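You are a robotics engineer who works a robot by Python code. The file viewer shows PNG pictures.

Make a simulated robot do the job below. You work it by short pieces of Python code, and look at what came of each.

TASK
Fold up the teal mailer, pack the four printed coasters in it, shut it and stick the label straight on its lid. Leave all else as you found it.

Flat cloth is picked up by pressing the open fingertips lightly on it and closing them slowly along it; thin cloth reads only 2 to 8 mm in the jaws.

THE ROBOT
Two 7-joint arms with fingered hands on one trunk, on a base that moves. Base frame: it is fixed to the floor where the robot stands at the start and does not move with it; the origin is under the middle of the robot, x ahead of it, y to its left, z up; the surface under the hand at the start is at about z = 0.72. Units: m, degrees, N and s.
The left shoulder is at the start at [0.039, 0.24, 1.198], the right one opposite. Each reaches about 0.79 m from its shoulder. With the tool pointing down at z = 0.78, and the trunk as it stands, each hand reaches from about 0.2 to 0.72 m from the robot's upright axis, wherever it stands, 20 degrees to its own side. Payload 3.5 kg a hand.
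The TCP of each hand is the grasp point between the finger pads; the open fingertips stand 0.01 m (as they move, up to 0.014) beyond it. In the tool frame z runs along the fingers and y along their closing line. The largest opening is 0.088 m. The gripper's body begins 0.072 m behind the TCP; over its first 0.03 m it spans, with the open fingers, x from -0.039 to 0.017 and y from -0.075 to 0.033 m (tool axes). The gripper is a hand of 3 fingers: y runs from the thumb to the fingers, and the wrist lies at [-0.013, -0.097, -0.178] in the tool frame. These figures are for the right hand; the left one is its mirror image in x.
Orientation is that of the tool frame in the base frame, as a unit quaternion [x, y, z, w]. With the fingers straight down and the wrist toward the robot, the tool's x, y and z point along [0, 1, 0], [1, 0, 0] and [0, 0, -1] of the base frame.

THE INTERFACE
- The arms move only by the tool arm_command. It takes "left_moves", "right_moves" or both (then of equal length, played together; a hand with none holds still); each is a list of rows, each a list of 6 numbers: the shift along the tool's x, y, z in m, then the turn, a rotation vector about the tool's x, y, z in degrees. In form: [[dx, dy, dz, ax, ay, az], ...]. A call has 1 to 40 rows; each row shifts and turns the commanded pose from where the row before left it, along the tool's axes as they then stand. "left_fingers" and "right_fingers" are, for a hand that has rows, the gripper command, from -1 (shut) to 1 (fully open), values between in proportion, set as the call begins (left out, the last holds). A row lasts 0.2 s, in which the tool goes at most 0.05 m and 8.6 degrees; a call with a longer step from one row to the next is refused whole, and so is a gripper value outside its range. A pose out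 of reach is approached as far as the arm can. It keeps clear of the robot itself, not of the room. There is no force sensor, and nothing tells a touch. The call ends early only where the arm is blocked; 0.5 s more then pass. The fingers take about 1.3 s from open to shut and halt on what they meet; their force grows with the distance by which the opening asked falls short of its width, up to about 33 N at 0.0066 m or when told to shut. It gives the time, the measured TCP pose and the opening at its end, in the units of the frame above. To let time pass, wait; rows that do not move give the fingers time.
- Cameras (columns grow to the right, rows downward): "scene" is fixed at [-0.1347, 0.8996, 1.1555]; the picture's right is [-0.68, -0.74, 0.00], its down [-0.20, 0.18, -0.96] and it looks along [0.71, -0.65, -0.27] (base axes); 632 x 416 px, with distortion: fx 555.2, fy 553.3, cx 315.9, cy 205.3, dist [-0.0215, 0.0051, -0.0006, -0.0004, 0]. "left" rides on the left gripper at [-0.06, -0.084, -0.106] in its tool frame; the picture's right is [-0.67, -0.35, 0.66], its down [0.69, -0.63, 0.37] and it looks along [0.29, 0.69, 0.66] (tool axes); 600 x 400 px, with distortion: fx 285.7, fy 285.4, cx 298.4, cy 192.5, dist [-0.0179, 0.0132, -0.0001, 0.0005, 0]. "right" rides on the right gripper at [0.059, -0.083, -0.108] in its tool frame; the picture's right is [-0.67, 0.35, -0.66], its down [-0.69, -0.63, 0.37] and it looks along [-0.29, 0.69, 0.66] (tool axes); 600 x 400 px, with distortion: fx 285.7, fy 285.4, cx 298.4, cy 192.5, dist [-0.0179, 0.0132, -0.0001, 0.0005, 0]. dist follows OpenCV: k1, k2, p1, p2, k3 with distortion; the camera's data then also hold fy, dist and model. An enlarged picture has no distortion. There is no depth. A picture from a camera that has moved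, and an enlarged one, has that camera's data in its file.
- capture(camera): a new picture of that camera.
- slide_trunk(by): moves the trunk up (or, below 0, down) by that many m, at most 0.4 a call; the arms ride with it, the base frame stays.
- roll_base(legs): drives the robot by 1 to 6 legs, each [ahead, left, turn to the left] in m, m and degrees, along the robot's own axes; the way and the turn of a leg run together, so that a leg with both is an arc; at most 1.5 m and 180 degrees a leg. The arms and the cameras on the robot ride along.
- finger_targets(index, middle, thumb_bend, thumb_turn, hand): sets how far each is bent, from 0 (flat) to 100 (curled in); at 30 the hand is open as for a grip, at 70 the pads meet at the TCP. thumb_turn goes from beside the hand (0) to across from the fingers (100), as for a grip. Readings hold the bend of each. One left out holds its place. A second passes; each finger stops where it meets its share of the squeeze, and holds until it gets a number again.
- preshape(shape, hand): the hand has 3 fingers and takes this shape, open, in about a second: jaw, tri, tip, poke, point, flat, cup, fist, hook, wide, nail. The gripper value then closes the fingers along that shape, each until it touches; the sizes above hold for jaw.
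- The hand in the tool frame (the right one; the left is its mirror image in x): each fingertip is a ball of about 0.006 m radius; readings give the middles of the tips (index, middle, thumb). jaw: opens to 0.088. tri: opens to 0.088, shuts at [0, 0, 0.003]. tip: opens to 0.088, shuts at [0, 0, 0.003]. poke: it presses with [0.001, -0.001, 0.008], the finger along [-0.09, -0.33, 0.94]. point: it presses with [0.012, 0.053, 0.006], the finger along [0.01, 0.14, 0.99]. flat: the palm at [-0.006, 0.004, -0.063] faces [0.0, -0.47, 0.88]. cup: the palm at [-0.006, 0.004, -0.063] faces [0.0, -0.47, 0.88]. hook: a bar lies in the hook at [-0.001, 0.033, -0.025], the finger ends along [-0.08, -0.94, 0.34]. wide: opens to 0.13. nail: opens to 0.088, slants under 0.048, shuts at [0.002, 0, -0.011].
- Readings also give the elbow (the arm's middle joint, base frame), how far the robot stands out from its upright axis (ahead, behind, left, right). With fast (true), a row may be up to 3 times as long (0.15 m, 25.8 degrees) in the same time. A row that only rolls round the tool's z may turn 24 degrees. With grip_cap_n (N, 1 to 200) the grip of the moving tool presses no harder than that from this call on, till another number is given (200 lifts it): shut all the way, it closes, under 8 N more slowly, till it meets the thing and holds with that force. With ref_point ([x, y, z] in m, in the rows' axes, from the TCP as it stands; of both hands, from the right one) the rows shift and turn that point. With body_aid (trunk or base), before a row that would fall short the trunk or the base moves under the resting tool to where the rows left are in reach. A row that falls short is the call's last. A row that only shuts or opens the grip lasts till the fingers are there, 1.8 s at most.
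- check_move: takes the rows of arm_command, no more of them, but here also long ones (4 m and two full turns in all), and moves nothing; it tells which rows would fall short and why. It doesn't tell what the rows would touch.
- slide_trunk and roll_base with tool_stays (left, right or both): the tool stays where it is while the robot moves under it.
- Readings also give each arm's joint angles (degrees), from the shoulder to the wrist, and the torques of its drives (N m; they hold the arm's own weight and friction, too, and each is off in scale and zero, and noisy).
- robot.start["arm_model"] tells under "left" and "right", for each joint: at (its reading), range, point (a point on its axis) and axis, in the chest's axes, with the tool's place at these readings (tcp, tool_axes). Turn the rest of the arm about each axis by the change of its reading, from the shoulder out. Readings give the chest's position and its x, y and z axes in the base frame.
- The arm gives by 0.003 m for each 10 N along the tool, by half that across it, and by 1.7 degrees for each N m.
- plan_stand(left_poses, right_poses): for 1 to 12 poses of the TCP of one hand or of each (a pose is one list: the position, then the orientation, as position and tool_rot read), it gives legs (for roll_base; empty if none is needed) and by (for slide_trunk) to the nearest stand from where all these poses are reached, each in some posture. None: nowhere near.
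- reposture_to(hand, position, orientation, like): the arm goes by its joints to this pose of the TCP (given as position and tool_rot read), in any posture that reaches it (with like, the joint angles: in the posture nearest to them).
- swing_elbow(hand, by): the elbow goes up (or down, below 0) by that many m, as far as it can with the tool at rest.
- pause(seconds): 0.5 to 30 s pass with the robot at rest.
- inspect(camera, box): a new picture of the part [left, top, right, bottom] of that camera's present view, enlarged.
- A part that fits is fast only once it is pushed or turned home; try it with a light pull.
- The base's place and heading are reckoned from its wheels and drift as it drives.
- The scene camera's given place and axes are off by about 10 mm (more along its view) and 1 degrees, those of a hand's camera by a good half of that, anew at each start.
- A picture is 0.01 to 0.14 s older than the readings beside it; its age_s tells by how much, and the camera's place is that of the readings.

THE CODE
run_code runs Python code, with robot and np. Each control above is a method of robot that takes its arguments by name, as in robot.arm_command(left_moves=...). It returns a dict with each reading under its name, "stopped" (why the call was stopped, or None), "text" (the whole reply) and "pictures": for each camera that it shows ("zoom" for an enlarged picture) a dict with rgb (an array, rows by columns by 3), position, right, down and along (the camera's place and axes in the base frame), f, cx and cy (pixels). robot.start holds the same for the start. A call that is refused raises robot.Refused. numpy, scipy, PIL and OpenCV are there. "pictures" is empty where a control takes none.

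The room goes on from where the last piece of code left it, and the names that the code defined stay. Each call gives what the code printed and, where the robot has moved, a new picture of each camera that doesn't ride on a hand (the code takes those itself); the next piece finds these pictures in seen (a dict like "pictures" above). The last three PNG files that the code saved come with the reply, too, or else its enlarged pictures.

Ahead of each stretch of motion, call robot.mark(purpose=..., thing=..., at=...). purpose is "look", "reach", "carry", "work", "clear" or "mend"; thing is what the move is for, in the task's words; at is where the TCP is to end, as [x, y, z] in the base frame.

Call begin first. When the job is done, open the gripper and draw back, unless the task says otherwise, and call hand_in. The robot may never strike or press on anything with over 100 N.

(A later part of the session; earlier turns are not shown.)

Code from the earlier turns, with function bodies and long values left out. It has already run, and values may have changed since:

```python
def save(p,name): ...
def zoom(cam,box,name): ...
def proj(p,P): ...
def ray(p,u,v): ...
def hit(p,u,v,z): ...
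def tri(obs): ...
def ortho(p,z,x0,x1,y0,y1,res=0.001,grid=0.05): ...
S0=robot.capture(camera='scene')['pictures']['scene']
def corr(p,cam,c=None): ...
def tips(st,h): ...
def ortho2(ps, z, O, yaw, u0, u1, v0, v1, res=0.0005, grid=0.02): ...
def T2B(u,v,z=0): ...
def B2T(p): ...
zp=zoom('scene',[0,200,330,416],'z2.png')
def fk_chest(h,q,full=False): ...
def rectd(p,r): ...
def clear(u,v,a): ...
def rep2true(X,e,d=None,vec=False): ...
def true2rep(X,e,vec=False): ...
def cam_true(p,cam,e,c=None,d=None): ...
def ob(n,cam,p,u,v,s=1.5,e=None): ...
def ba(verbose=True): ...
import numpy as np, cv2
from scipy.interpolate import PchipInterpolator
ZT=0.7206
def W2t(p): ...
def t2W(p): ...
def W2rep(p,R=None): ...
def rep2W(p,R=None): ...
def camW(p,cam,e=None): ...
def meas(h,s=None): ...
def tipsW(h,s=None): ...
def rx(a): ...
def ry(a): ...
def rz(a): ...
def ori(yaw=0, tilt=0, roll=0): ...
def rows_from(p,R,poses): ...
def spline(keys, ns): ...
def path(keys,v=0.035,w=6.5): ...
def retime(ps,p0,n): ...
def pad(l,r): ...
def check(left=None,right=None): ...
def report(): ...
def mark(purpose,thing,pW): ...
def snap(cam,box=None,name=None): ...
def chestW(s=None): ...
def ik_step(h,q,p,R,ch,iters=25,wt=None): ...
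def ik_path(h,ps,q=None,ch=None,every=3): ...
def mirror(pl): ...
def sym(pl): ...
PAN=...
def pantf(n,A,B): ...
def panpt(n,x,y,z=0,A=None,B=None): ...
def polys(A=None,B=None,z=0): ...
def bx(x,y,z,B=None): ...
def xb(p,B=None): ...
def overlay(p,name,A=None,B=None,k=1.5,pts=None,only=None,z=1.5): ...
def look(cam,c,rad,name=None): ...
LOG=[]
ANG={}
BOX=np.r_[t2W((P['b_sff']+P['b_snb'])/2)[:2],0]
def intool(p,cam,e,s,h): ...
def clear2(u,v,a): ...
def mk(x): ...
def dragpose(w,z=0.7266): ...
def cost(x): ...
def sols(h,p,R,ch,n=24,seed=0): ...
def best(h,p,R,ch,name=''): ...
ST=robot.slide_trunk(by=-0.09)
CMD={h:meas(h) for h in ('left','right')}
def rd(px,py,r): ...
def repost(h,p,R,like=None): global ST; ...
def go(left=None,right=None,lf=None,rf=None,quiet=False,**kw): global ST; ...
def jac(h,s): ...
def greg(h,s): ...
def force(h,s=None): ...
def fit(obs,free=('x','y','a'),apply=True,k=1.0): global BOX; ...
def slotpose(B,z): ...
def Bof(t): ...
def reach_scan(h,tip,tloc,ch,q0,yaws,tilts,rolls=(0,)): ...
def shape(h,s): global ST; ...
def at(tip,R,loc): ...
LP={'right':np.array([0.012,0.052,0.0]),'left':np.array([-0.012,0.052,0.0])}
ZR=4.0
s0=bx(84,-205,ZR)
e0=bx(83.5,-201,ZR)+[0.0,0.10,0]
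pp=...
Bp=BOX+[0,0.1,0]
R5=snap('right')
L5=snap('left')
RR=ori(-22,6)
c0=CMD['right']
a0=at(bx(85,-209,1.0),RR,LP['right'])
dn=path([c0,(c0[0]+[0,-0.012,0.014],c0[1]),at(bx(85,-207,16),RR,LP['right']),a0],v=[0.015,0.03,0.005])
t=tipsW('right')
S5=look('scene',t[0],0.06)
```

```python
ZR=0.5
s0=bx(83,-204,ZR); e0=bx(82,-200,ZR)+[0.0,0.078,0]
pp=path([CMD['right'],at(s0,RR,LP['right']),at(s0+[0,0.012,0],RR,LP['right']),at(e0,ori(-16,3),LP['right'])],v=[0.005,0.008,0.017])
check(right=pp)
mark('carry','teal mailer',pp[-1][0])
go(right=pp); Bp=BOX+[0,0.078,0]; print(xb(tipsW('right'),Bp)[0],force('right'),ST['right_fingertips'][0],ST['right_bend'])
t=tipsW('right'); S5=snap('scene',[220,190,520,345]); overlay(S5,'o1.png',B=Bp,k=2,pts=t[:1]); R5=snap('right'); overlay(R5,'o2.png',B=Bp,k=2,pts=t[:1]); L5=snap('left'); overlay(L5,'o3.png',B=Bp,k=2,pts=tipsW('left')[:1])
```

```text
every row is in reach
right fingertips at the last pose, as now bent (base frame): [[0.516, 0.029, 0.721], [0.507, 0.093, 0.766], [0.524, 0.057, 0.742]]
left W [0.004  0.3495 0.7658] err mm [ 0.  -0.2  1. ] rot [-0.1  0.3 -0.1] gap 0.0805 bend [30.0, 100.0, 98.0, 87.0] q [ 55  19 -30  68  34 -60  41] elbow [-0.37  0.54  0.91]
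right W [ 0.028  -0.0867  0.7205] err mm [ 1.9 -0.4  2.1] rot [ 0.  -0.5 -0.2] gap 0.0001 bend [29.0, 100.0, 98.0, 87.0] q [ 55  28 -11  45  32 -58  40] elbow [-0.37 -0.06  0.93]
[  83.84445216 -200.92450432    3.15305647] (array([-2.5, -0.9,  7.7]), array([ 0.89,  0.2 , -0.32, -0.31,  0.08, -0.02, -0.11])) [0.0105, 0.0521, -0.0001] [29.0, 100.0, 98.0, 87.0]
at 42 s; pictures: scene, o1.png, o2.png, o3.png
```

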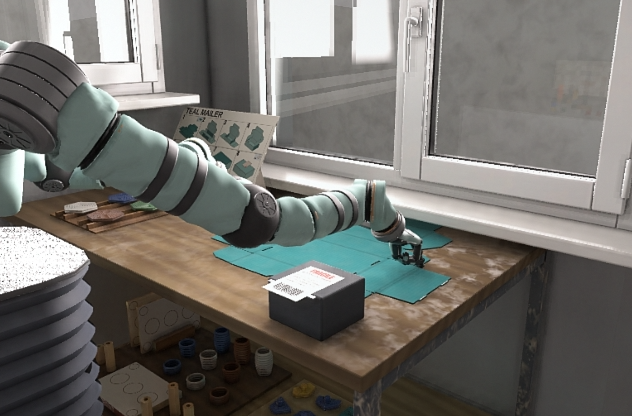

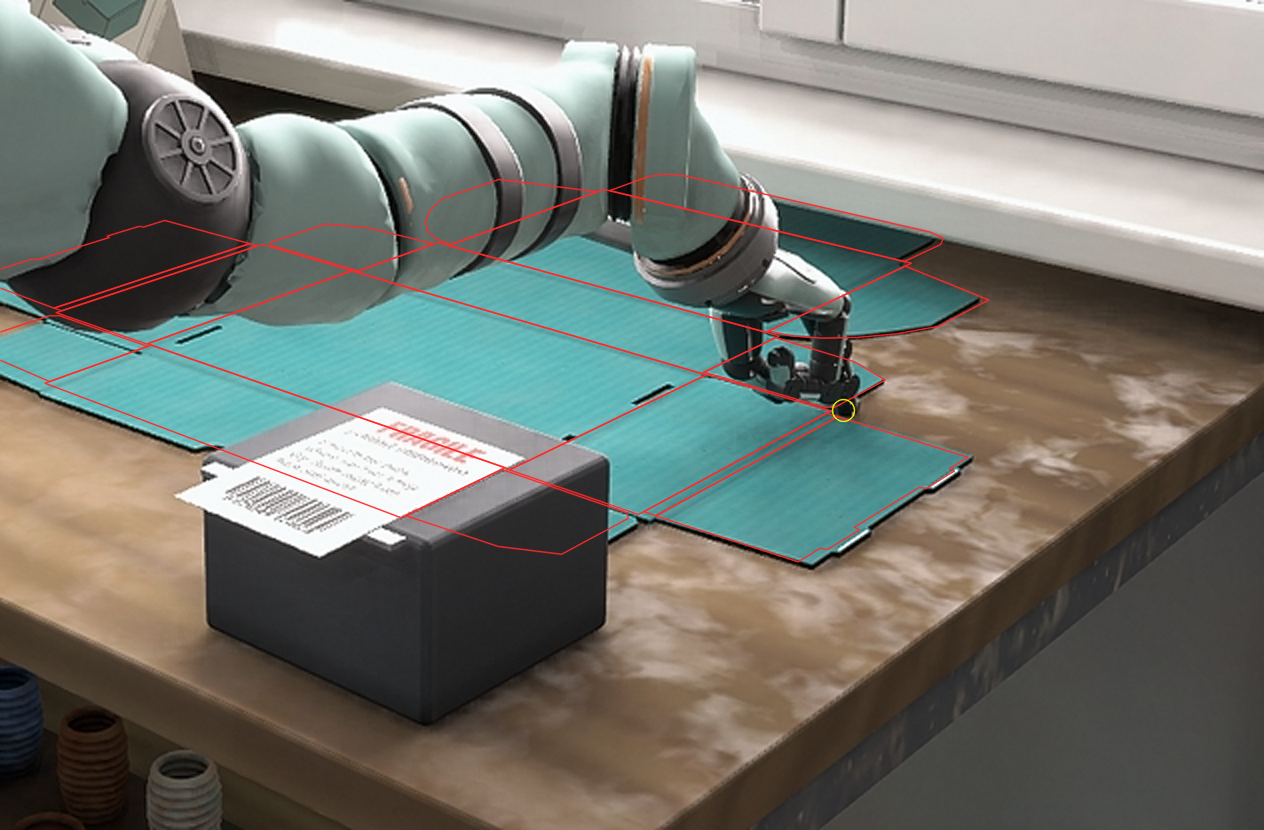

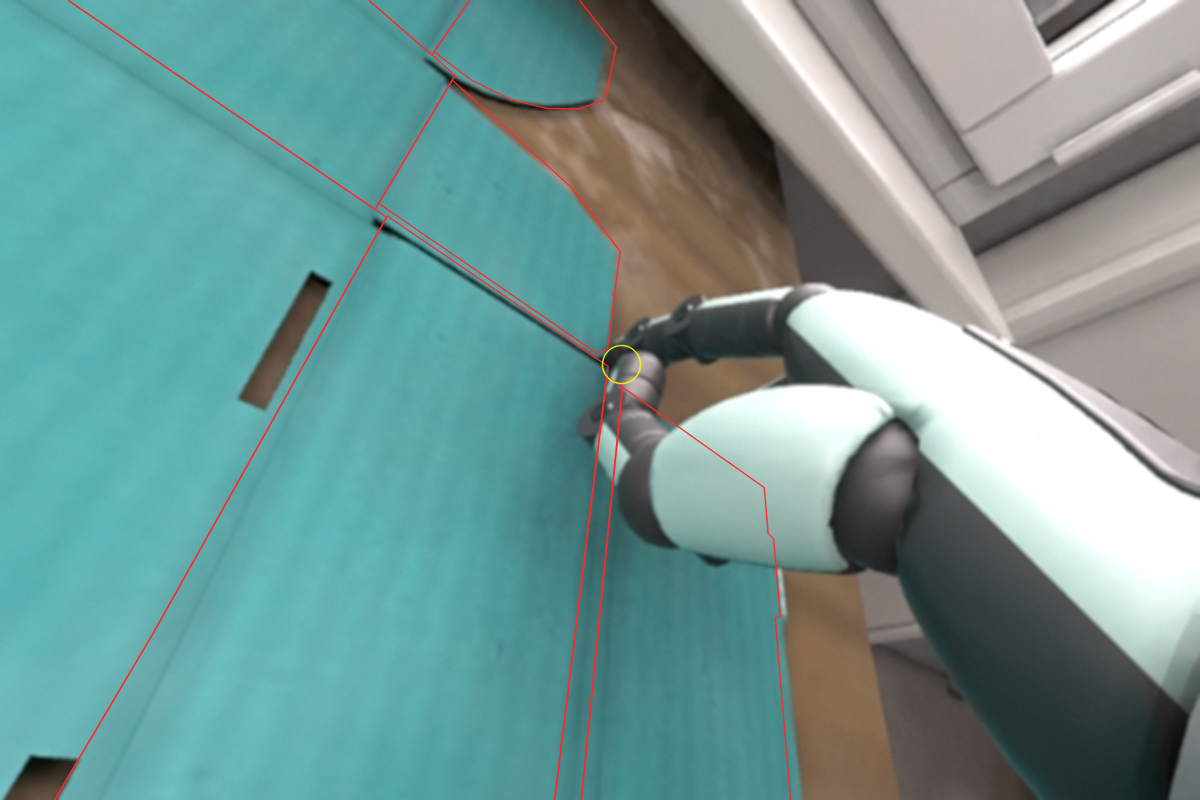

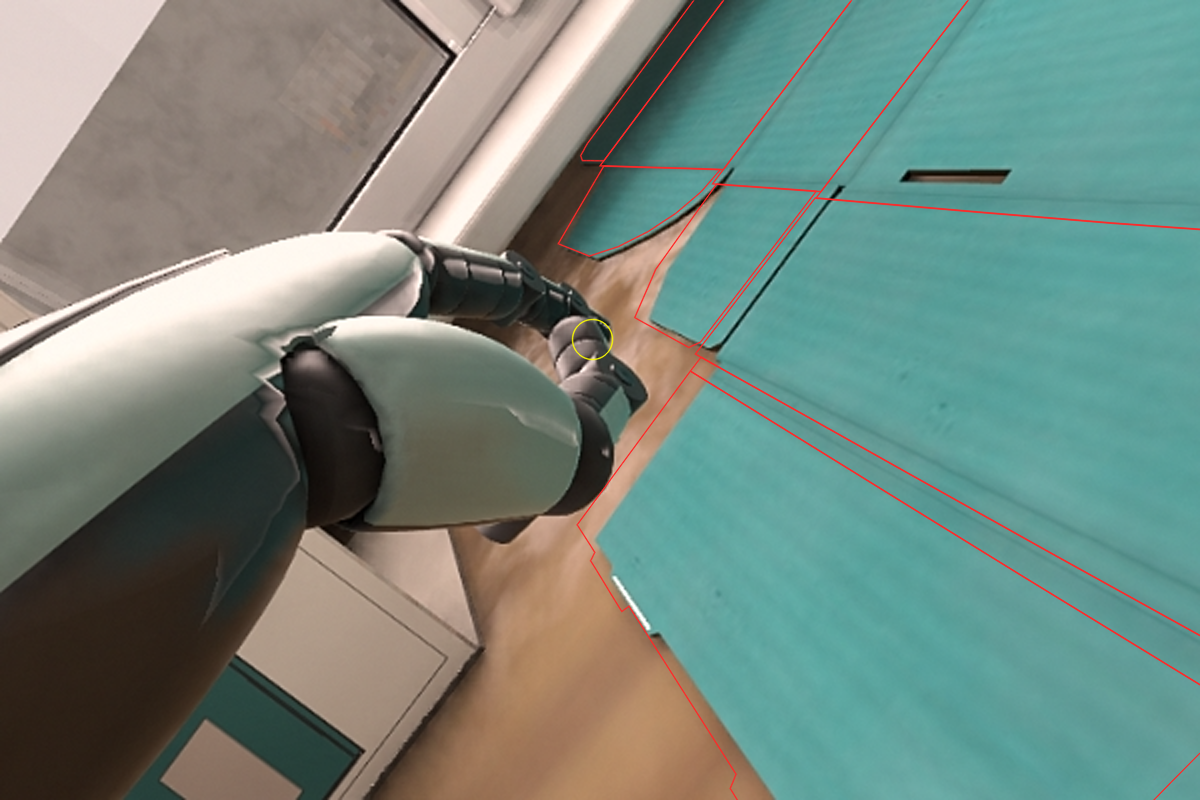

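```python
BOX=Bp.copy()
fit([(S5,'base',(-42,117,1.5),(199,334)),(S5,'base',(42,-117,1.5),(652,394)),(S5,'inR',(-73.5,-274,1.5),(812,565)),(S5,'inR',(73.5,-274,1.5),(971,458)),(S5,'wingR',(279,-176,1.5),(980,298)),
 (R5,'base',(42,-117,1.5),(285,341)),(R5,'earBR',(134,-195,1.5),(617,251)),(L5,'inL',(73.5,274,1.5),(597,541)),(L5,'base',(42,117,1.5),(955,176))],k=2)
LP['left']=np.array([-0.011,0.0525,0.0]); RL=ori(-15,5)
a0=at(bx(87,206,1.5),RL,LP['left'])
dn=path([CMD['left'],at(bx(88,208,16),RL,LP['left']),a0],v=[0.02,0.005])
check(left=dn); ik_path('left',dn); print(force('left'))
mark('reach','teal mailer',a0[0])
go(left=dn); print(xb(tipsW('left'))[0],force('left'),ST['left_fingertips'],ST['left_bend'])
L5=snap('left'); overlay(L5,'o3.png',k=2,pts=tipsW('left')[:1])
```

```text
{'x': -10.9, 'y': 105.5, 'a': 1.7} res mm [[-0.7, 0.9], [0.4, 1.1], [-0.4, 0.3], [0.3, -0.0], [-0.6, 0.6], [3.0, -0.7], [0.9, 1.6], [0.1, 1.5], [-1.2, 2.5]]
every row is in reach
left fingertips at the last pose, as now bent (base frame): [[0.914, 0.092, 0.722], [0.941, 0.15, 0.765], [0.914, 0.12, 0.743]]
0 [ 60  16 -31  54  38 -57  37] err 0.000 elbow [-0.35  0.52  0.93] wrist [-0.09  0.39  0.91]
3 [ 64  12 -33  42  39 -51  32] err 0.000 elbow [-0.34  0.5   0.94] wrist [-0.08  0.38  0.89]
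4 [ 64  12 -33  42  39 -50  32] err 0.000 elbow [-0.34  0.5   0.94] wrist [-0.08  0.38  0.89]
(array([-9.9,  2.1,  5. ]), array([ 1.32, -0.47,  0.47, -0.48,  0.24, -0.16,  0.02]))
left W [0.0211 0.3357 0.7191] err mm [-1.3 -2.5  1.6] rot [-0.3 -0.2  0. ] gap 0.0001 bend [29.0, 100.0, 98.0, 87.0] q [ 64  12 -32  43  38 -51  33] elbow [-0.34  0.5   0.94]
right W [ 0.0274 -0.0863  0.7208] err mm [ 1.3 -0.   2.4] rot [ 0.2 -0.4 -0.2] gap 0.0001 bend [29.0, 100.0, 98.0, 87.0] q [ 55  28 -11  45  32 -58  40] elbow [-0.37 -0.06  0.93]
[ 85.333051   203.2111998    3.17252527] (array([-6.6,  1.4,  7.7]), array([ 1.71, -0.96,  0.07, -0.65,  0.05, -0.12, -0.08])) [[-0.0115, 0.0523, 0.0002], [0.0081, -0.0069, -0.0478], [-0.0151, 0.0266, -0.0226]] [29.0, 100.0, 98.0, 87.0]
at 44 s; pictures: scene, o3.png
```

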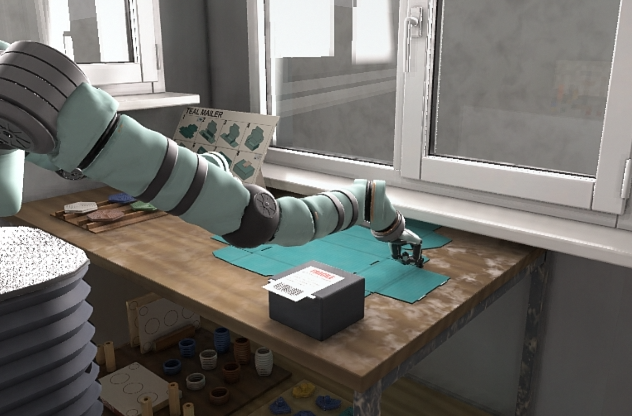

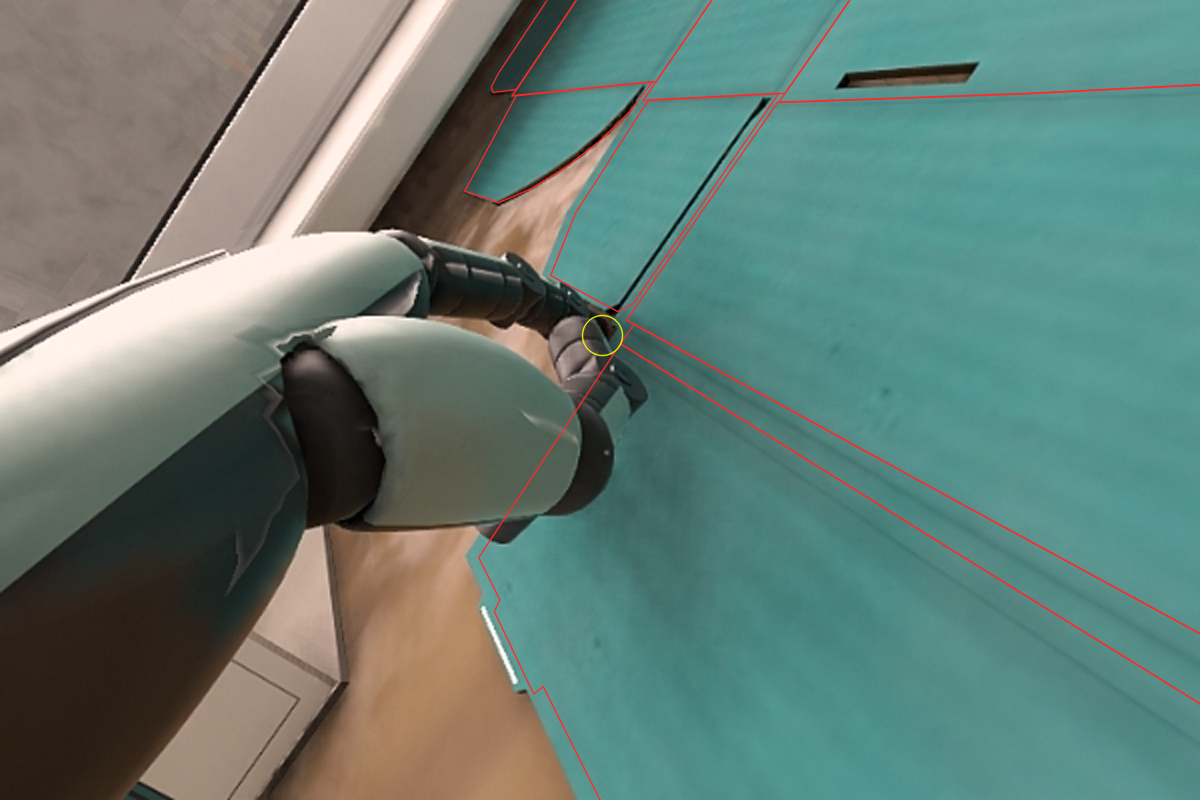

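```python
def cmdtip(h): return CMD[h][0]+CMD[h][1].apply(LP[h])
print(xb(cmdtip('right')),xb(tipsW('right'))[0],xb(cmdtip('left')),xb(tipsW('left'))[0])
WP=np.array([[BOX[1],-BOX[0],BOX[2]],[0.16,0.019,3.2],[0.215,0.05,1.5],[0.259,0.083,-1.8],[0.277,0.118,-6.5],[0.284,0.175,-8.0],[0.295,0.222,-4.5],[0.308,0.245,0]])
sp=PchipInterpolator(np.arange(len(WP)),WP)
print([tuple(np.round(clear2(*sp(t))).astype(int)[:2].tolist()) for t in np.arange(0,7.01,0.25)])
OFF={'right':np.array([81.0,-197.5,0.5]),'left':np.array([83.0,205,1.0])}
def cage(t):
    B=Bof(t); f=t/7
    return at(bx(*OFF['left'],B),ori(-15+5*f,5-7*min(1,2*f)),LP['left']),at(bx(*OFF['right'],B),ori(-16+26*f,3-5*min(1,2*f)),LP['right'])
allp=[cage(t) for t in np.arange(0.25,7.01,0.25)]
check(left=[a for a,b in allp],right=[b for a,b in allp]); ik_path('left',[a for a,b in allp],every=7); ik_path('right',[b for a,b in allp],every=7)
```

```text
[  84.19045145 -198.24293602    0.5       ] [  85.68736337 -197.22845871    3.05091292] [ 87.  206.    1.5] [ 85.333051   203.2111998    3.17252527]
[(12, 65), (16, 52), (17, 41), (17, 33), (16, 30), (15, 33), (14, 38), (20, 43), (34, 32), (42, 20), (31, 10), (18, 6), (7, 8), (10, 11), (15, 14), (19, 18), (21, 18), (22, 18), (22, 19), (21, 19), (21, 18), (21, 15), (24, 11), (28, 4), (31, 0), (35, 5), (39, 12), (43, 17), (48, 21)]
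every row is in reach
left fingertips at the last pose, as now bent (base frame): [[1.082, 0.346, 0.722], [1.104, 0.402, 0.772], [1.08, 0.372, 0.746]]
right fingertips at the last pose, as now bent (base frame): [[0.686, 0.297, 0.721], [0.65, 0.345, 0.771], [0.681, 0.322, 0.744]]
0 [ 62  14 -32  47  39 -53  33] err 0.000 elbow [-0.35  0.51  0.93] wrist [-0.09  0.39  0.89]
7 [ 51  26 -28  66  48 -65  32] err 0.000 elbow [-0.38  0.59  0.91] wrist [-0.12  0.48  0.9 ]
14 [ 45  33 -25  76  54 -71  34] err 0.000 elbow [-0.41  0.63  0.9 ] wrist [-0.14  0.52  0.9 ]
21 [ 29  39 -23 100  52 -79  46] err 0.000 elbow [-0.48  0.67  0.88] wrist [-0.23  0.53  0.9 ]
27 [ 16  45 -19 114  52 -79  49] err 0.000 elbow [-0.54  0.71  0.88] wrist [-0.3   0.56  0.9 ]
0 [ 55  27 -11  46  32 -59  40] err 0.000 elbow [-0.37 -0.06  0.93] wrist [-0.08 -0.06  0.89]
7 [ 47  22 -12  66  32 -74  47] err 0.000 elbow [-0.4  -0.04  0.89] wrist [-0.12  0.02  0.9 ]
14 [ 34  20 -13  90  36 -89  51] err 0.000 elbow [-0.45 -0.05  0.85] wrist [-0.19  0.05  0.9 ]
21 [ 19  21 -15 112  39 -95  51] err 0.000 elbow [-0.53 -0.07  0.82] wrist [-0.28  0.05  0.9 ]
27 [ 18  21 -17 115  40 -95  48] err 0.000 elbow [-0.54 -0.07  0.82] wrist [-0.3   0.06  0.9 ]
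at 44 s; pictures: scene
```

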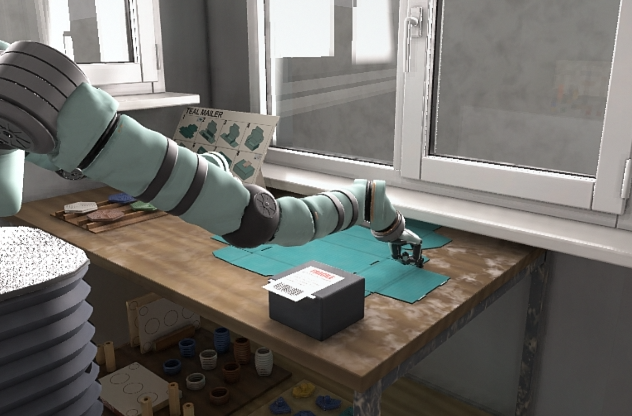

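```python
WP[3]=[0.258,0.085,-2.0]; WP[6]=[0.285,0.228,-5.5]; WP[7]=[0.305,0.25,0]
sp=PchipInterpolator(np.arange(len(WP)),WP)
print([tuple(np.round(clear2(*sp(t))).astype(int)[:2].tolist()) for t in np.arange(0,7.01,0.25)])
def run_cage(ts):
    ap=[cage(t) for t in ts]; go(left=[a for a,b in ap],right=[b for a,b in ap])
    B=Bof(ts[-1]); print('L',np.round(xb(tipsW('left'),B)[0],1),force('left')[0],'R',np.round(xb(tipsW('right'),B)[0],1),force('right')[0])
    global S5,R5,L5
    S5=snap('scene',[170,190,470,345]); overlay(S5,'o1.png',B=B,k=2); R5=snap('right'); overlay(R5,'o2.png',B=B,k=2,pts=tipsW('right')[:1]); L5=snap('left'); overlay(L5,'o3.png',B=B,k=2,pts=tipsW('left')[:1])
    return B
mark('carry','teal mailer',cage(7)[1][0])
Bp=run_cage([0.05,0.2,0.45,0.75,1.05,1.35,1.65,1.95,2.2,2.35])
```

```text
[(12, 65), (16, 52), (17, 41), (17, 33), (16, 30), (15, 33), (14, 38), (20, 43), (34, 32), (41, 21), (29, 11), (16, 7), (4, 10), (9, 13), (14, 15), (19, 18), (21, 18), (22, 18), (23, 18), (22, 18), (21, 18), (19, 18), (19, 18), (20, 15), (21, 12), (23, 12), (29, 19), (36, 24), (45, 27)]
left W [-0.031   0.4564  0.7242] err mm [-1.7 -4.2  2.9] rot [-0.3 -0.2 -0.5] gap 0.0808 bend [29.0, 100.0, 98.0, 87.0] q [ 48  28 -26  70  50 -67  32] elbow [-0.39  0.6   0.9 ]
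right W [-0.0321  0.0321  0.7241] err mm [0.2 0.9 2.7] rot [-0.1 -0.6 -0.3] gap 0.0001 bend [29.0, 100.0, 98.0, 87.0] q [ 44  22 -13  72  33 -78  50] elbow [-0.41 -0.05  0.88]
L [ 80.9 200.6   3.8] [-3.9 -1.1  8. ] R [  83.4 -197.4    4.4] [-3.2 -1.6  7.6]
at 46 s; pictures: scene, o1.png, o2.png, o3.png
```

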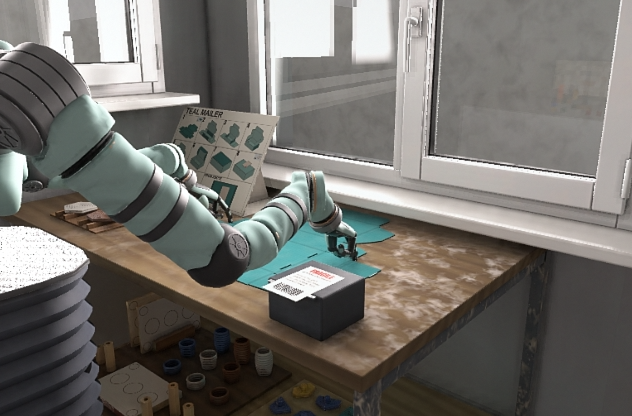

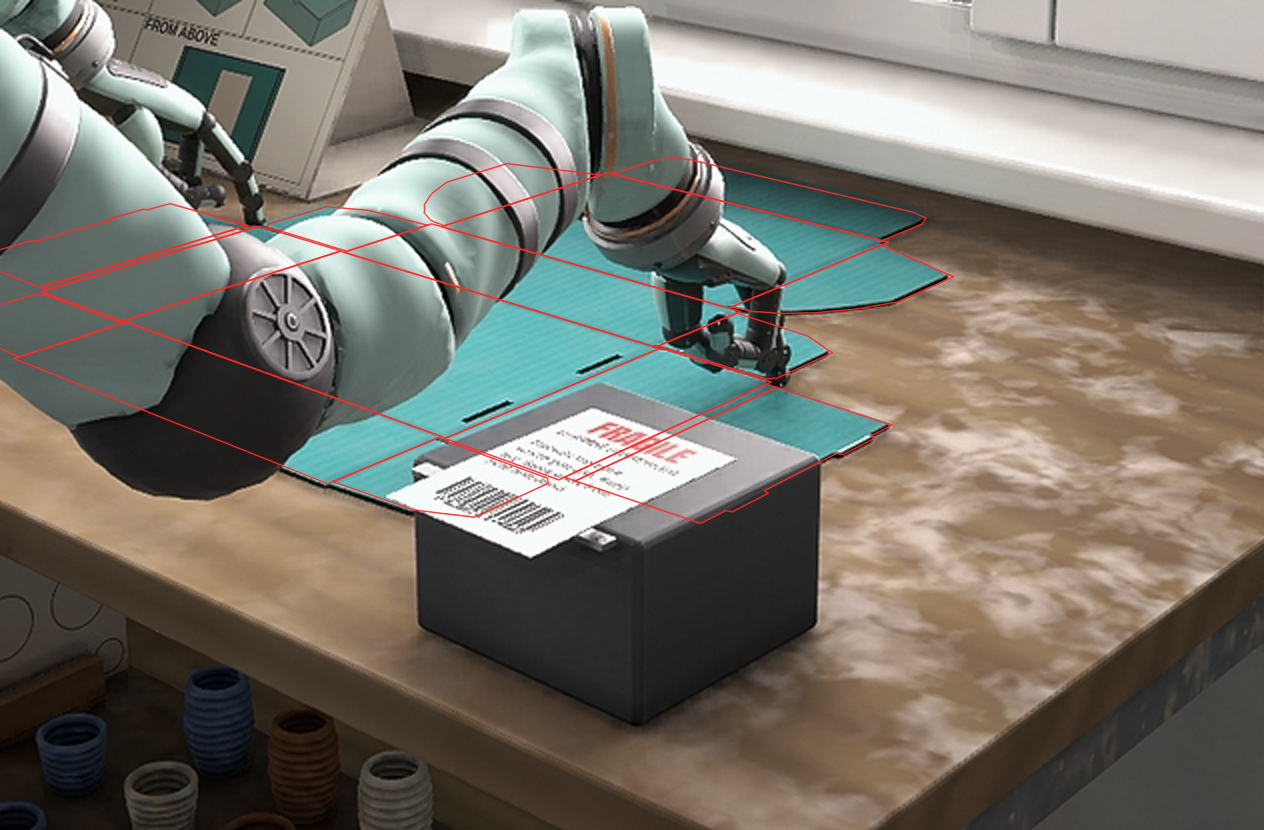

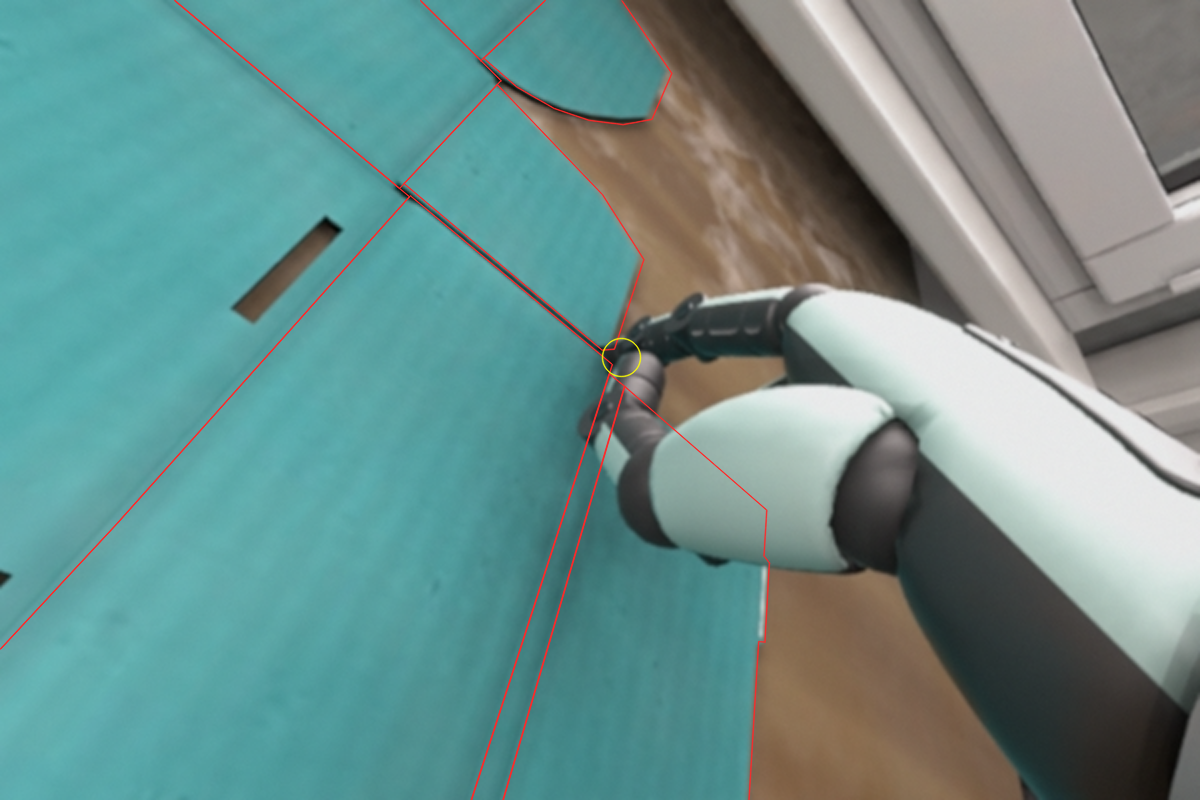

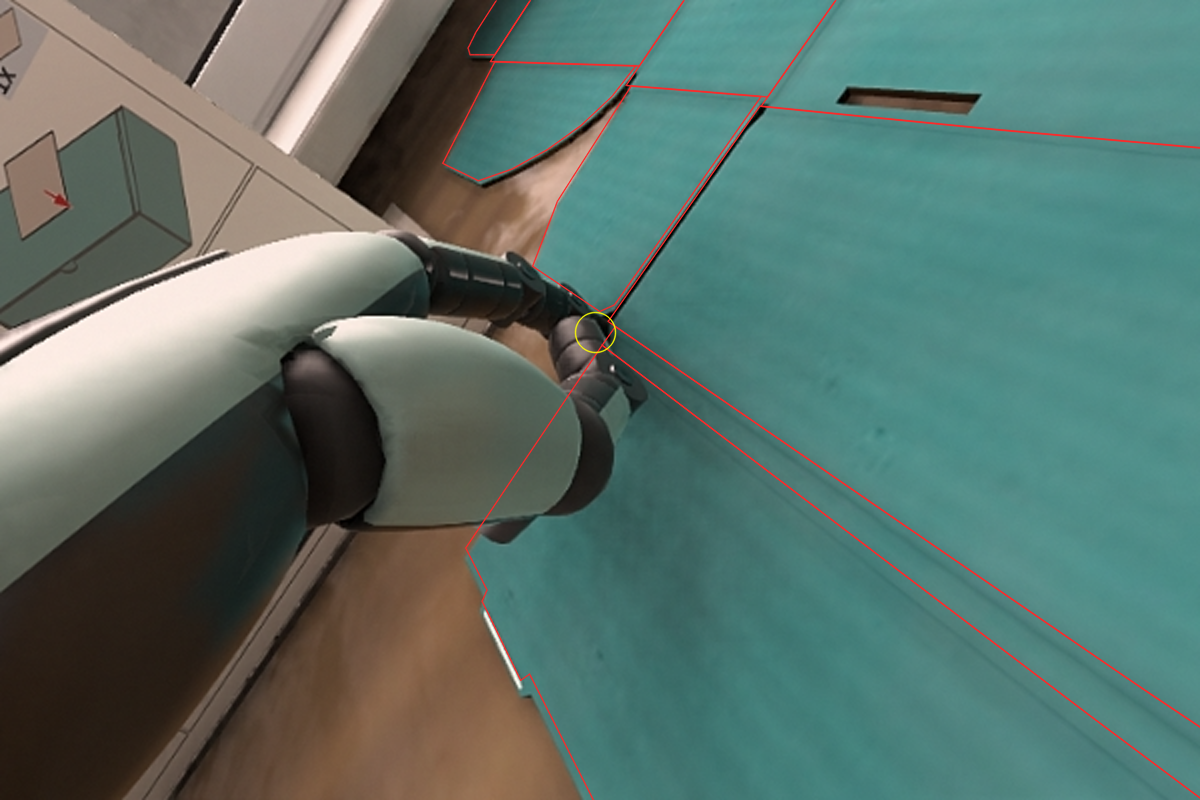

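```python
WP[3]=[0.2595,0.0835,-1.8]; sp=PchipInterpolator(np.arange(len(WP)),WP)
OFF['right'][2]=1.3; OFF['left'][2]=1.8; OFF['left'][1]=205.5
Bp=run_cage([2.5,2.75,3.0,3.25,3.55,3.9,4.25,4.6,4.95,5.3,5.65,6.0,6.3,6.6,6.85,7.0])
```

```text
left W [-0.2175  0.5294  0.7258] err mm [-0.7 -1.1  1.6] rot [-0.2 -0.1 -0. ] gap 0.0002 bend [29.0, 100.0, 98.0, 87.0] q [ 16  45 -19 116  52 -80  51] elbow [-0.55  0.71  0.88]
right W [-0.2188  0.0891  0.7258] err mm [-0.5  1.3  2.1] rot [-0.  -0.4 -0.6] gap 0.0804 bend [30.0, 100.0, 98.0, 87.0] q [ 17  23 -18 117  41 -95  50] elbow [-0.55 -0.07  0.82]
L [ 81.3 203.5   3.5] [-2.7 -1.5  7.7] R [  81.  -196.5    3.1] [-2.  -2.7  7.8]
at 50 s; pictures: scene, o1.png, o2.png, o3.png
```

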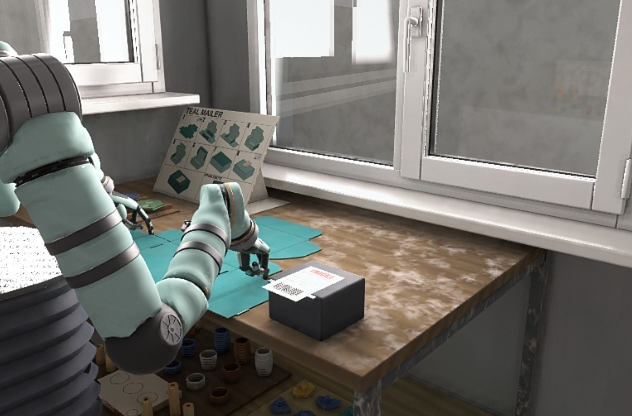

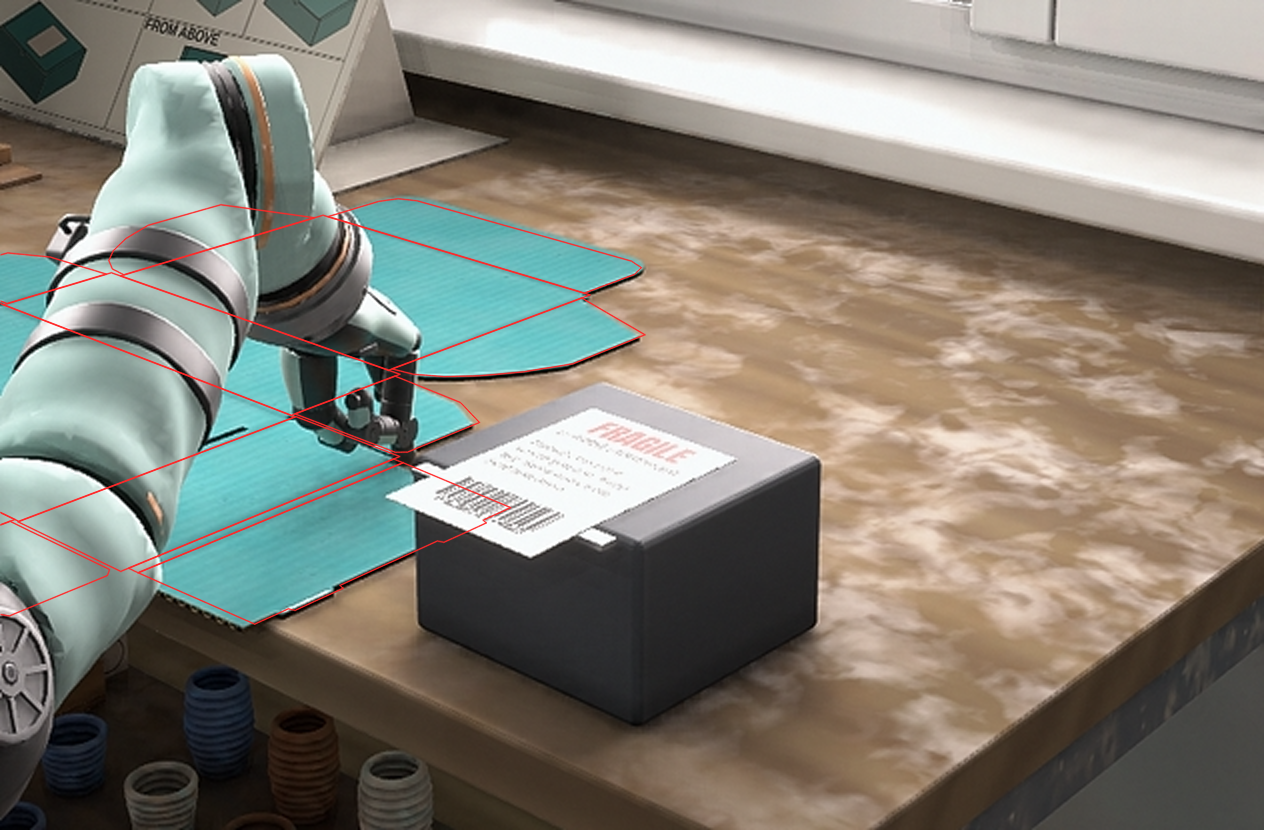

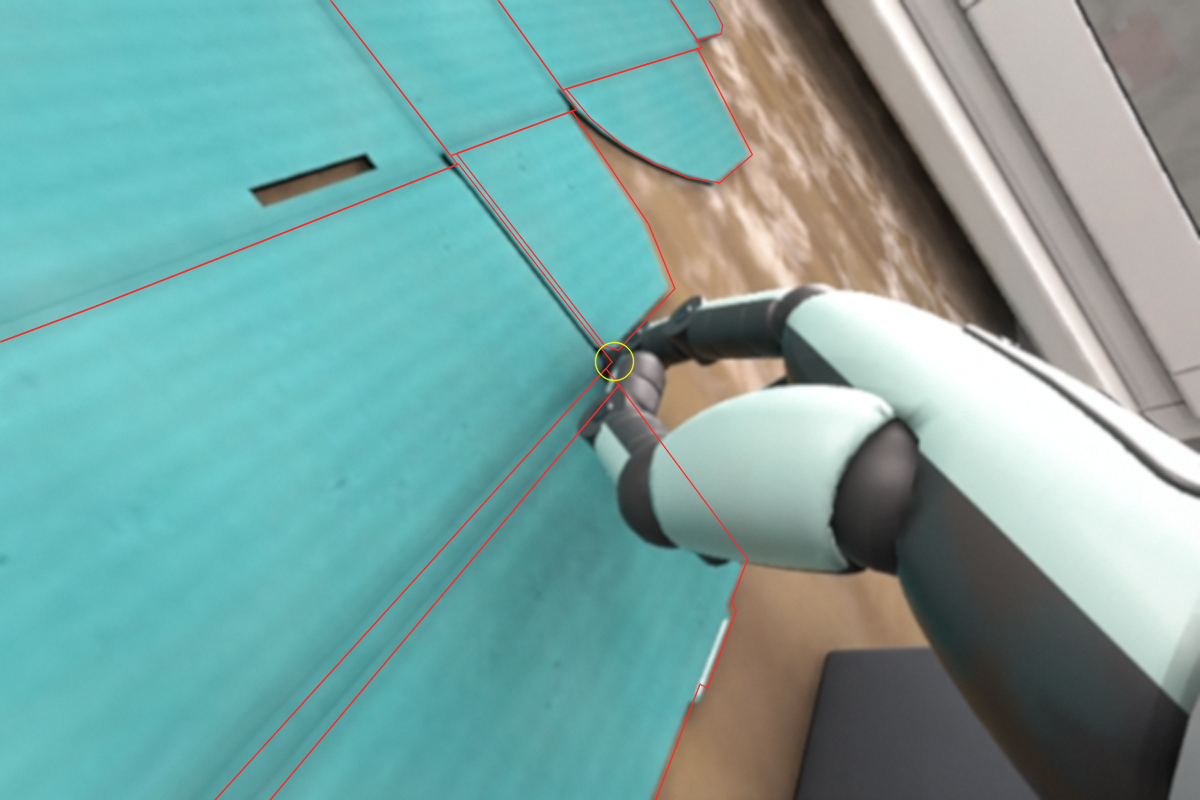

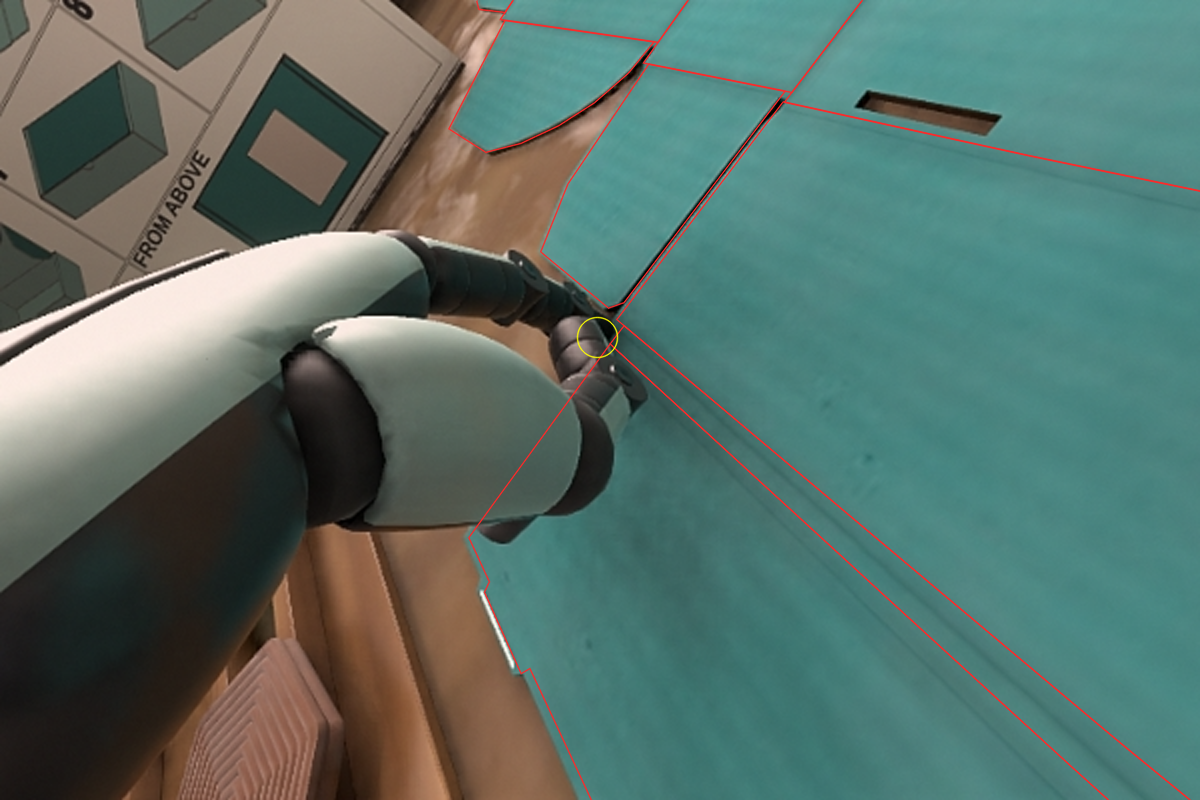

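```python
BOX=Bp.copy()
fit([(S5,'inR',(-73.5,-274,1.5),(247,624)),(S5,'wingR',(279,-176,1.5),(641,334)),(R5,'base',(42,-117,1.5),(313,181)),(R5,'earBR',(134,-195,1.5),(670,288)),(R5,'wingR',(279,-176,1.5),(750,153)),(L5,'inL',(73.5,274,1.5),(470,537)),(L5,'base',(42,117,1.5),(928,113)),(L5,'wingL',(279,176,1.5),(448,129))],k=2)
print('edge',[np.round(hit(S5,u/2,v/2,ZT),4) for u,v in [(300,640),(500,715),(700,792)]],[np.round(hit(camW(zp,'scene'),u,v,ZT),4) for u,v in [(100,68),(300,165),(500,262)]])
src6=r'''
XE=-0.322
JO={'t':[(0,-50,1,6),(1,-45,-17,7),(4,-36,-45,9),(7,-29,-64,13),(9,-24,-80,13)],'i':[(5,49,2,6),(7,44,-12,6.5),(8,37,-32,7),(10,25,-67,8)],'m':[(-9,50,3,6),(-9,53,-14,6.5),(-9,53,-35,7),(-9,25,-67,8)]}
JS={'t':[(0,-7,3,6),(1,-13,-15,7),(4,-21,-43,9),(7,-23,-63,13),(9,-24,-80,13)],'i':[(5,6,3,6),(6,13,-10,6.5),(8,24,-29,7),(10,25,-67,8)],'m':[(-9,6,3,6),(-9,17,-9,6.5),(-9,32,-26,7),(-9,25,-67,8)]}
JP={'t':[(15,26,-22,6),(13,11,-17,7),(8,-16,-40,9),(8,-21,-62,13),(9,-24,-80,13)],'i':[(11,52,0,6),(11,47,-13,6.5),(10,38,-33,7),(10,25,-67,8)],'m':[(-8,-7,-48,6),(-9,-2,-24,7),(-9,22,-22,7),(-9,25,-67,8)]}
BODY={'palm':[(0,20,-74,14),(-6,-12,-98,22),(-13,-30,-108,24)],'wrist':[(-13,-62,-140,42),(-13,-97,-178,45)],'cam':[(59,-83,-108,16),(30,-80,-130,10)]}
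def handpts(h,p,R,op):
    if op=='point': J=JP
    elif isinstance(op,dict): J=op
    else: f=(op+1)/2; J={k:np.array(JO[k])*f+np.array(JS[k])*(1-f) for k in JO}
    out={}
    for k,v in {**J,**BODY}.items():
        v=np.array(v,float); s=np.concatenate([np.linspace(a,b,6) for a,b in zip(v,v[1:])])
        if k=='wrist':
            a=np.linspace(0,2*np.pi,16,endpoint=False); s=np.r_[s,np.c_[-13+34*np.cos(a),-49+34*0.74*np.sin(a),-125-34*0.67*np.sin(a),np.full(16,8)]]
        if h=='left': s[:,0]*=-1
        out[k]=(R.apply(s[:,:3]/1000)+p,s[:,3]/1000)
    return out
def pandist(n,X,A,B):
    R,t=pantf(n,A,B); L_=R.inv().apply(X-t)*1000; pl=np.array(PAN[n][3],float); a=pl; b=np.roll(pl,-1,0); d=b-a
    w=L_[:,None,:2]-a; s=np.clip((w*d).sum(-1)/np.maximum((d*d).sum(-1),1e-9),0,1); e=np.linalg.norm(w-s[...,None]*d,axis=-1).min(1)
    ins=np.array([cv2.pointPolygonTest(pl.astype(np.float32),(float(x),float(y)),False)>=0 for x,y in L_[:,:2]]); e[ins]=0
    return np.hypot(e,np.maximum(np.abs(L_[:,2])-1.5,0))/1000
def boxd(X,lo,hi): return np.linalg.norm(np.maximum(np.maximum(np.array(lo)-X,X-np.array(hi)),0),axis=1)
ENV={'table':([XE,-0.234,ZT-0.03],[0.38,1.02,ZT]),'disp':([-0.282,-0.137,ZT],[-0.171,-0.017,0.797]),'label':([-0.314,-0.116,0.793],[-0.2,-0.036,0.798]),'rack':([-0.256,0.613,ZT],[0,0.86,0.748]),'card':([0.069,0.445,ZT],[0.26,0.76,0.95]),'sill':([0.255,-0.6,0.75],[0.4,0.65,0.79]),'sill2':([-0.85,0.853,0.98],[0.257,1.03,1.01])}
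def armpts(h,q,ch=None):
    cp,cR=chestW() if ch is None else ch; pts=cR.apply(fk_chest(h,q,True)[2])+cp
    return {'fore':(np.linspace(pts[3],pts[5],10),np.linspace(0.06,0.047,10)),'upper':(np.linspace(pts[1],pts[3],8),np.full(8,0.065))}
def clearance(h,pose,op,A=None,B=None,thr=4,other=None,q=None,panels=True):
    A=ANG if A is None else A; B=BOX if B is None else B; H=handpts(h,*pose,op); out=[]
    if q is not None: H.update(armpts(h,q))
    for k,(X,r) in H.items():
        for n in (PAN if panels else []):
            d=(pandist(n,X,A,B)-r)*1000
            if d.min()<thr: out.append('%s%s-%s:%.0f'%(k,d.argmin() if k in 'tim' else '',n,d.min()))
        for n,(lo,hi) in ENV.items():
            d=(boxd(X,lo,hi)-r)*1000
            if d.min()<(thr if k in 'tim' else 15): out.append('%s-%s:%.0f'%(k,n,d.min()))
        if other is not None:
            for k2,(X2,r2) in other.items():
                d=(np.linalg.norm(X[:,None]-X2[None],axis=-1)-r[:,None]-r2[None]).min()*1000
                if d<15: out.append('%s-other.%s:%.0f'%(k,k2,d))
    return ' '.join(out)
def solve_angle(h,pose,op,n,A,B=None,lo=0,hi=140,pans=None,extra=None):
    # largest angle of hinge n at which the hand still touches (panel rests on the hand)
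    B=BOX if B is None else B; H=handpts(h,*pose,op); X=np.concatenate([v[0] for v in H.values()]); r=np.concatenate([v[1] for v in H.values()])
    for a in np.arange(hi,lo-0.1,-2.0):
        A2=dict(A); A2[n]=a
        if extra: A2.update(extra(a))
        if min((pandist(m,X,A2,B)-r).min() for m in (pans or [n]))<0: return a+1
    return None
'''
exec(src6)
print(clearance('right',CMD['right'],'point',q=ST['right_joint angles']))
S6=snap('scene',[0,170,260,345],'z1.png')
bel=[hit(camW(S0,'scene'),u,v,0)[:2] for u,v in [(60,300)]]
Sn=snap('scene'); ax=np.array([-0.677,0.269])
for u,v in [(66,205),(87,262),(80,330),(88,395)]:
    d=ray(Sn,u,v); w=ax-Sn['position'][:2]; s=w@d[:2]/(d[:2]@d[:2]); X=Sn['position']+s*d; print(np.round(X,3),np.linalg.norm(X[:2]-ax))
```

```text
{'x': -252.3, 'y': 306.8, 'a': -0.3} res mm [[-1.3, 0.5], [-0.6, 0.9], [3.5, -0.3], [-0.3, 0.4], [-0.2, 1.1], [-1.1, 2.0], [-0.3, -0.0], [0.4, 0.5]]
edge [array([-0.3169,  0.011 ,  0.7206]), array([-0.3066, -0.0888,  0.7206]), array([-0.2984, -0.1779,  0.7206])] [array([-0.3343,  0.6825,  0.7206]), array([-0.3333,  0.2367,  0.7206]), array([-0.3327, -0.0535,  0.7206])]
i0-earBR:-2 i1-sideR:-2 i2-spR:1 i2-inR:2 i-table:-5
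[-0.502  0.193  0.926] 0.19112184362593593
[-0.485  0.181  0.831] 0.2109114922852556
[-0.504  0.195  0.713] 0.18782511944010702
[-0.505  0.195  0.59 ] 0.18674303031903458
at 50 s; pictures: z1.png
```

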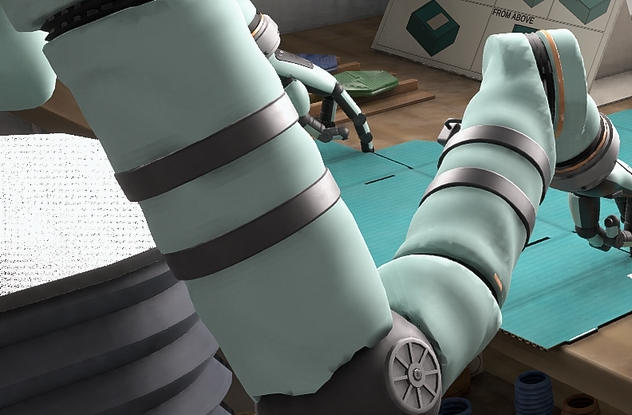

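```python
Se=snap('scene',[205,295,311,365],'z1.png')
B1=np.array([-0.301,0.307,0.0])
mark('carry','teal mailer',CMD['right'][0]+[-0.049,0,0])
ST=robot.roll_base(legs=[[-0.11,0,0]],tool_stays='both'); LOG.append(ST); print(ST['stopped'],{k:v for k,v in ST.items() if k not in robot.start},ST['robot x, y, heading']); report(); print(chestW()[0],force('left')[0],force('right')[0])
print(xb(tipsW('left'))[0],xb(tipsW('right'))[0])
S5=snap('scene',[170,190,470,345]); overlay(S5,'o1.png',k=2,pts=np.r_[tipsW('right')[:1],tipsW('left')[:1]]); R5=snap('right'); overlay(R5,'o2.png',k=2,pts=tipsW('right')[:1])
```

```text
None {} [0.7628, 0.9402, -83.2]
left W [-0.2152  0.529   0.7245] err mm [ 1.6 -1.4  0.3] rot [-0.3 -0.1 -0.2] gap 0.0808 bend [30.0, 100.0, 98.0, 87.0] q [ 34  40 -22  91  55 -75  41] elbow [-0.57  0.67  0.89]
right W [-0.2183  0.0885  0.7251] err mm [-0.   0.6  1.4] rot [-0.2 -0.3 -0.2] gap 0.0804 bend [29.0, 100.0, 98.0, 87.0] q [ 34  22 -16  92  43 -87  42] elbow [-0.57 -0.06  0.85]
[-0.75968186  0.26894423  1.1057    ] [-5.6 -0.4  7.7] [-1.8  0.4  4.8]
[ 85.84282653 202.72812842   3.18043424] [  85.75914204 -196.42466401    3.39602138]
at 53 s; pictures: scene, z1.png, o1.png, o2.png
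```

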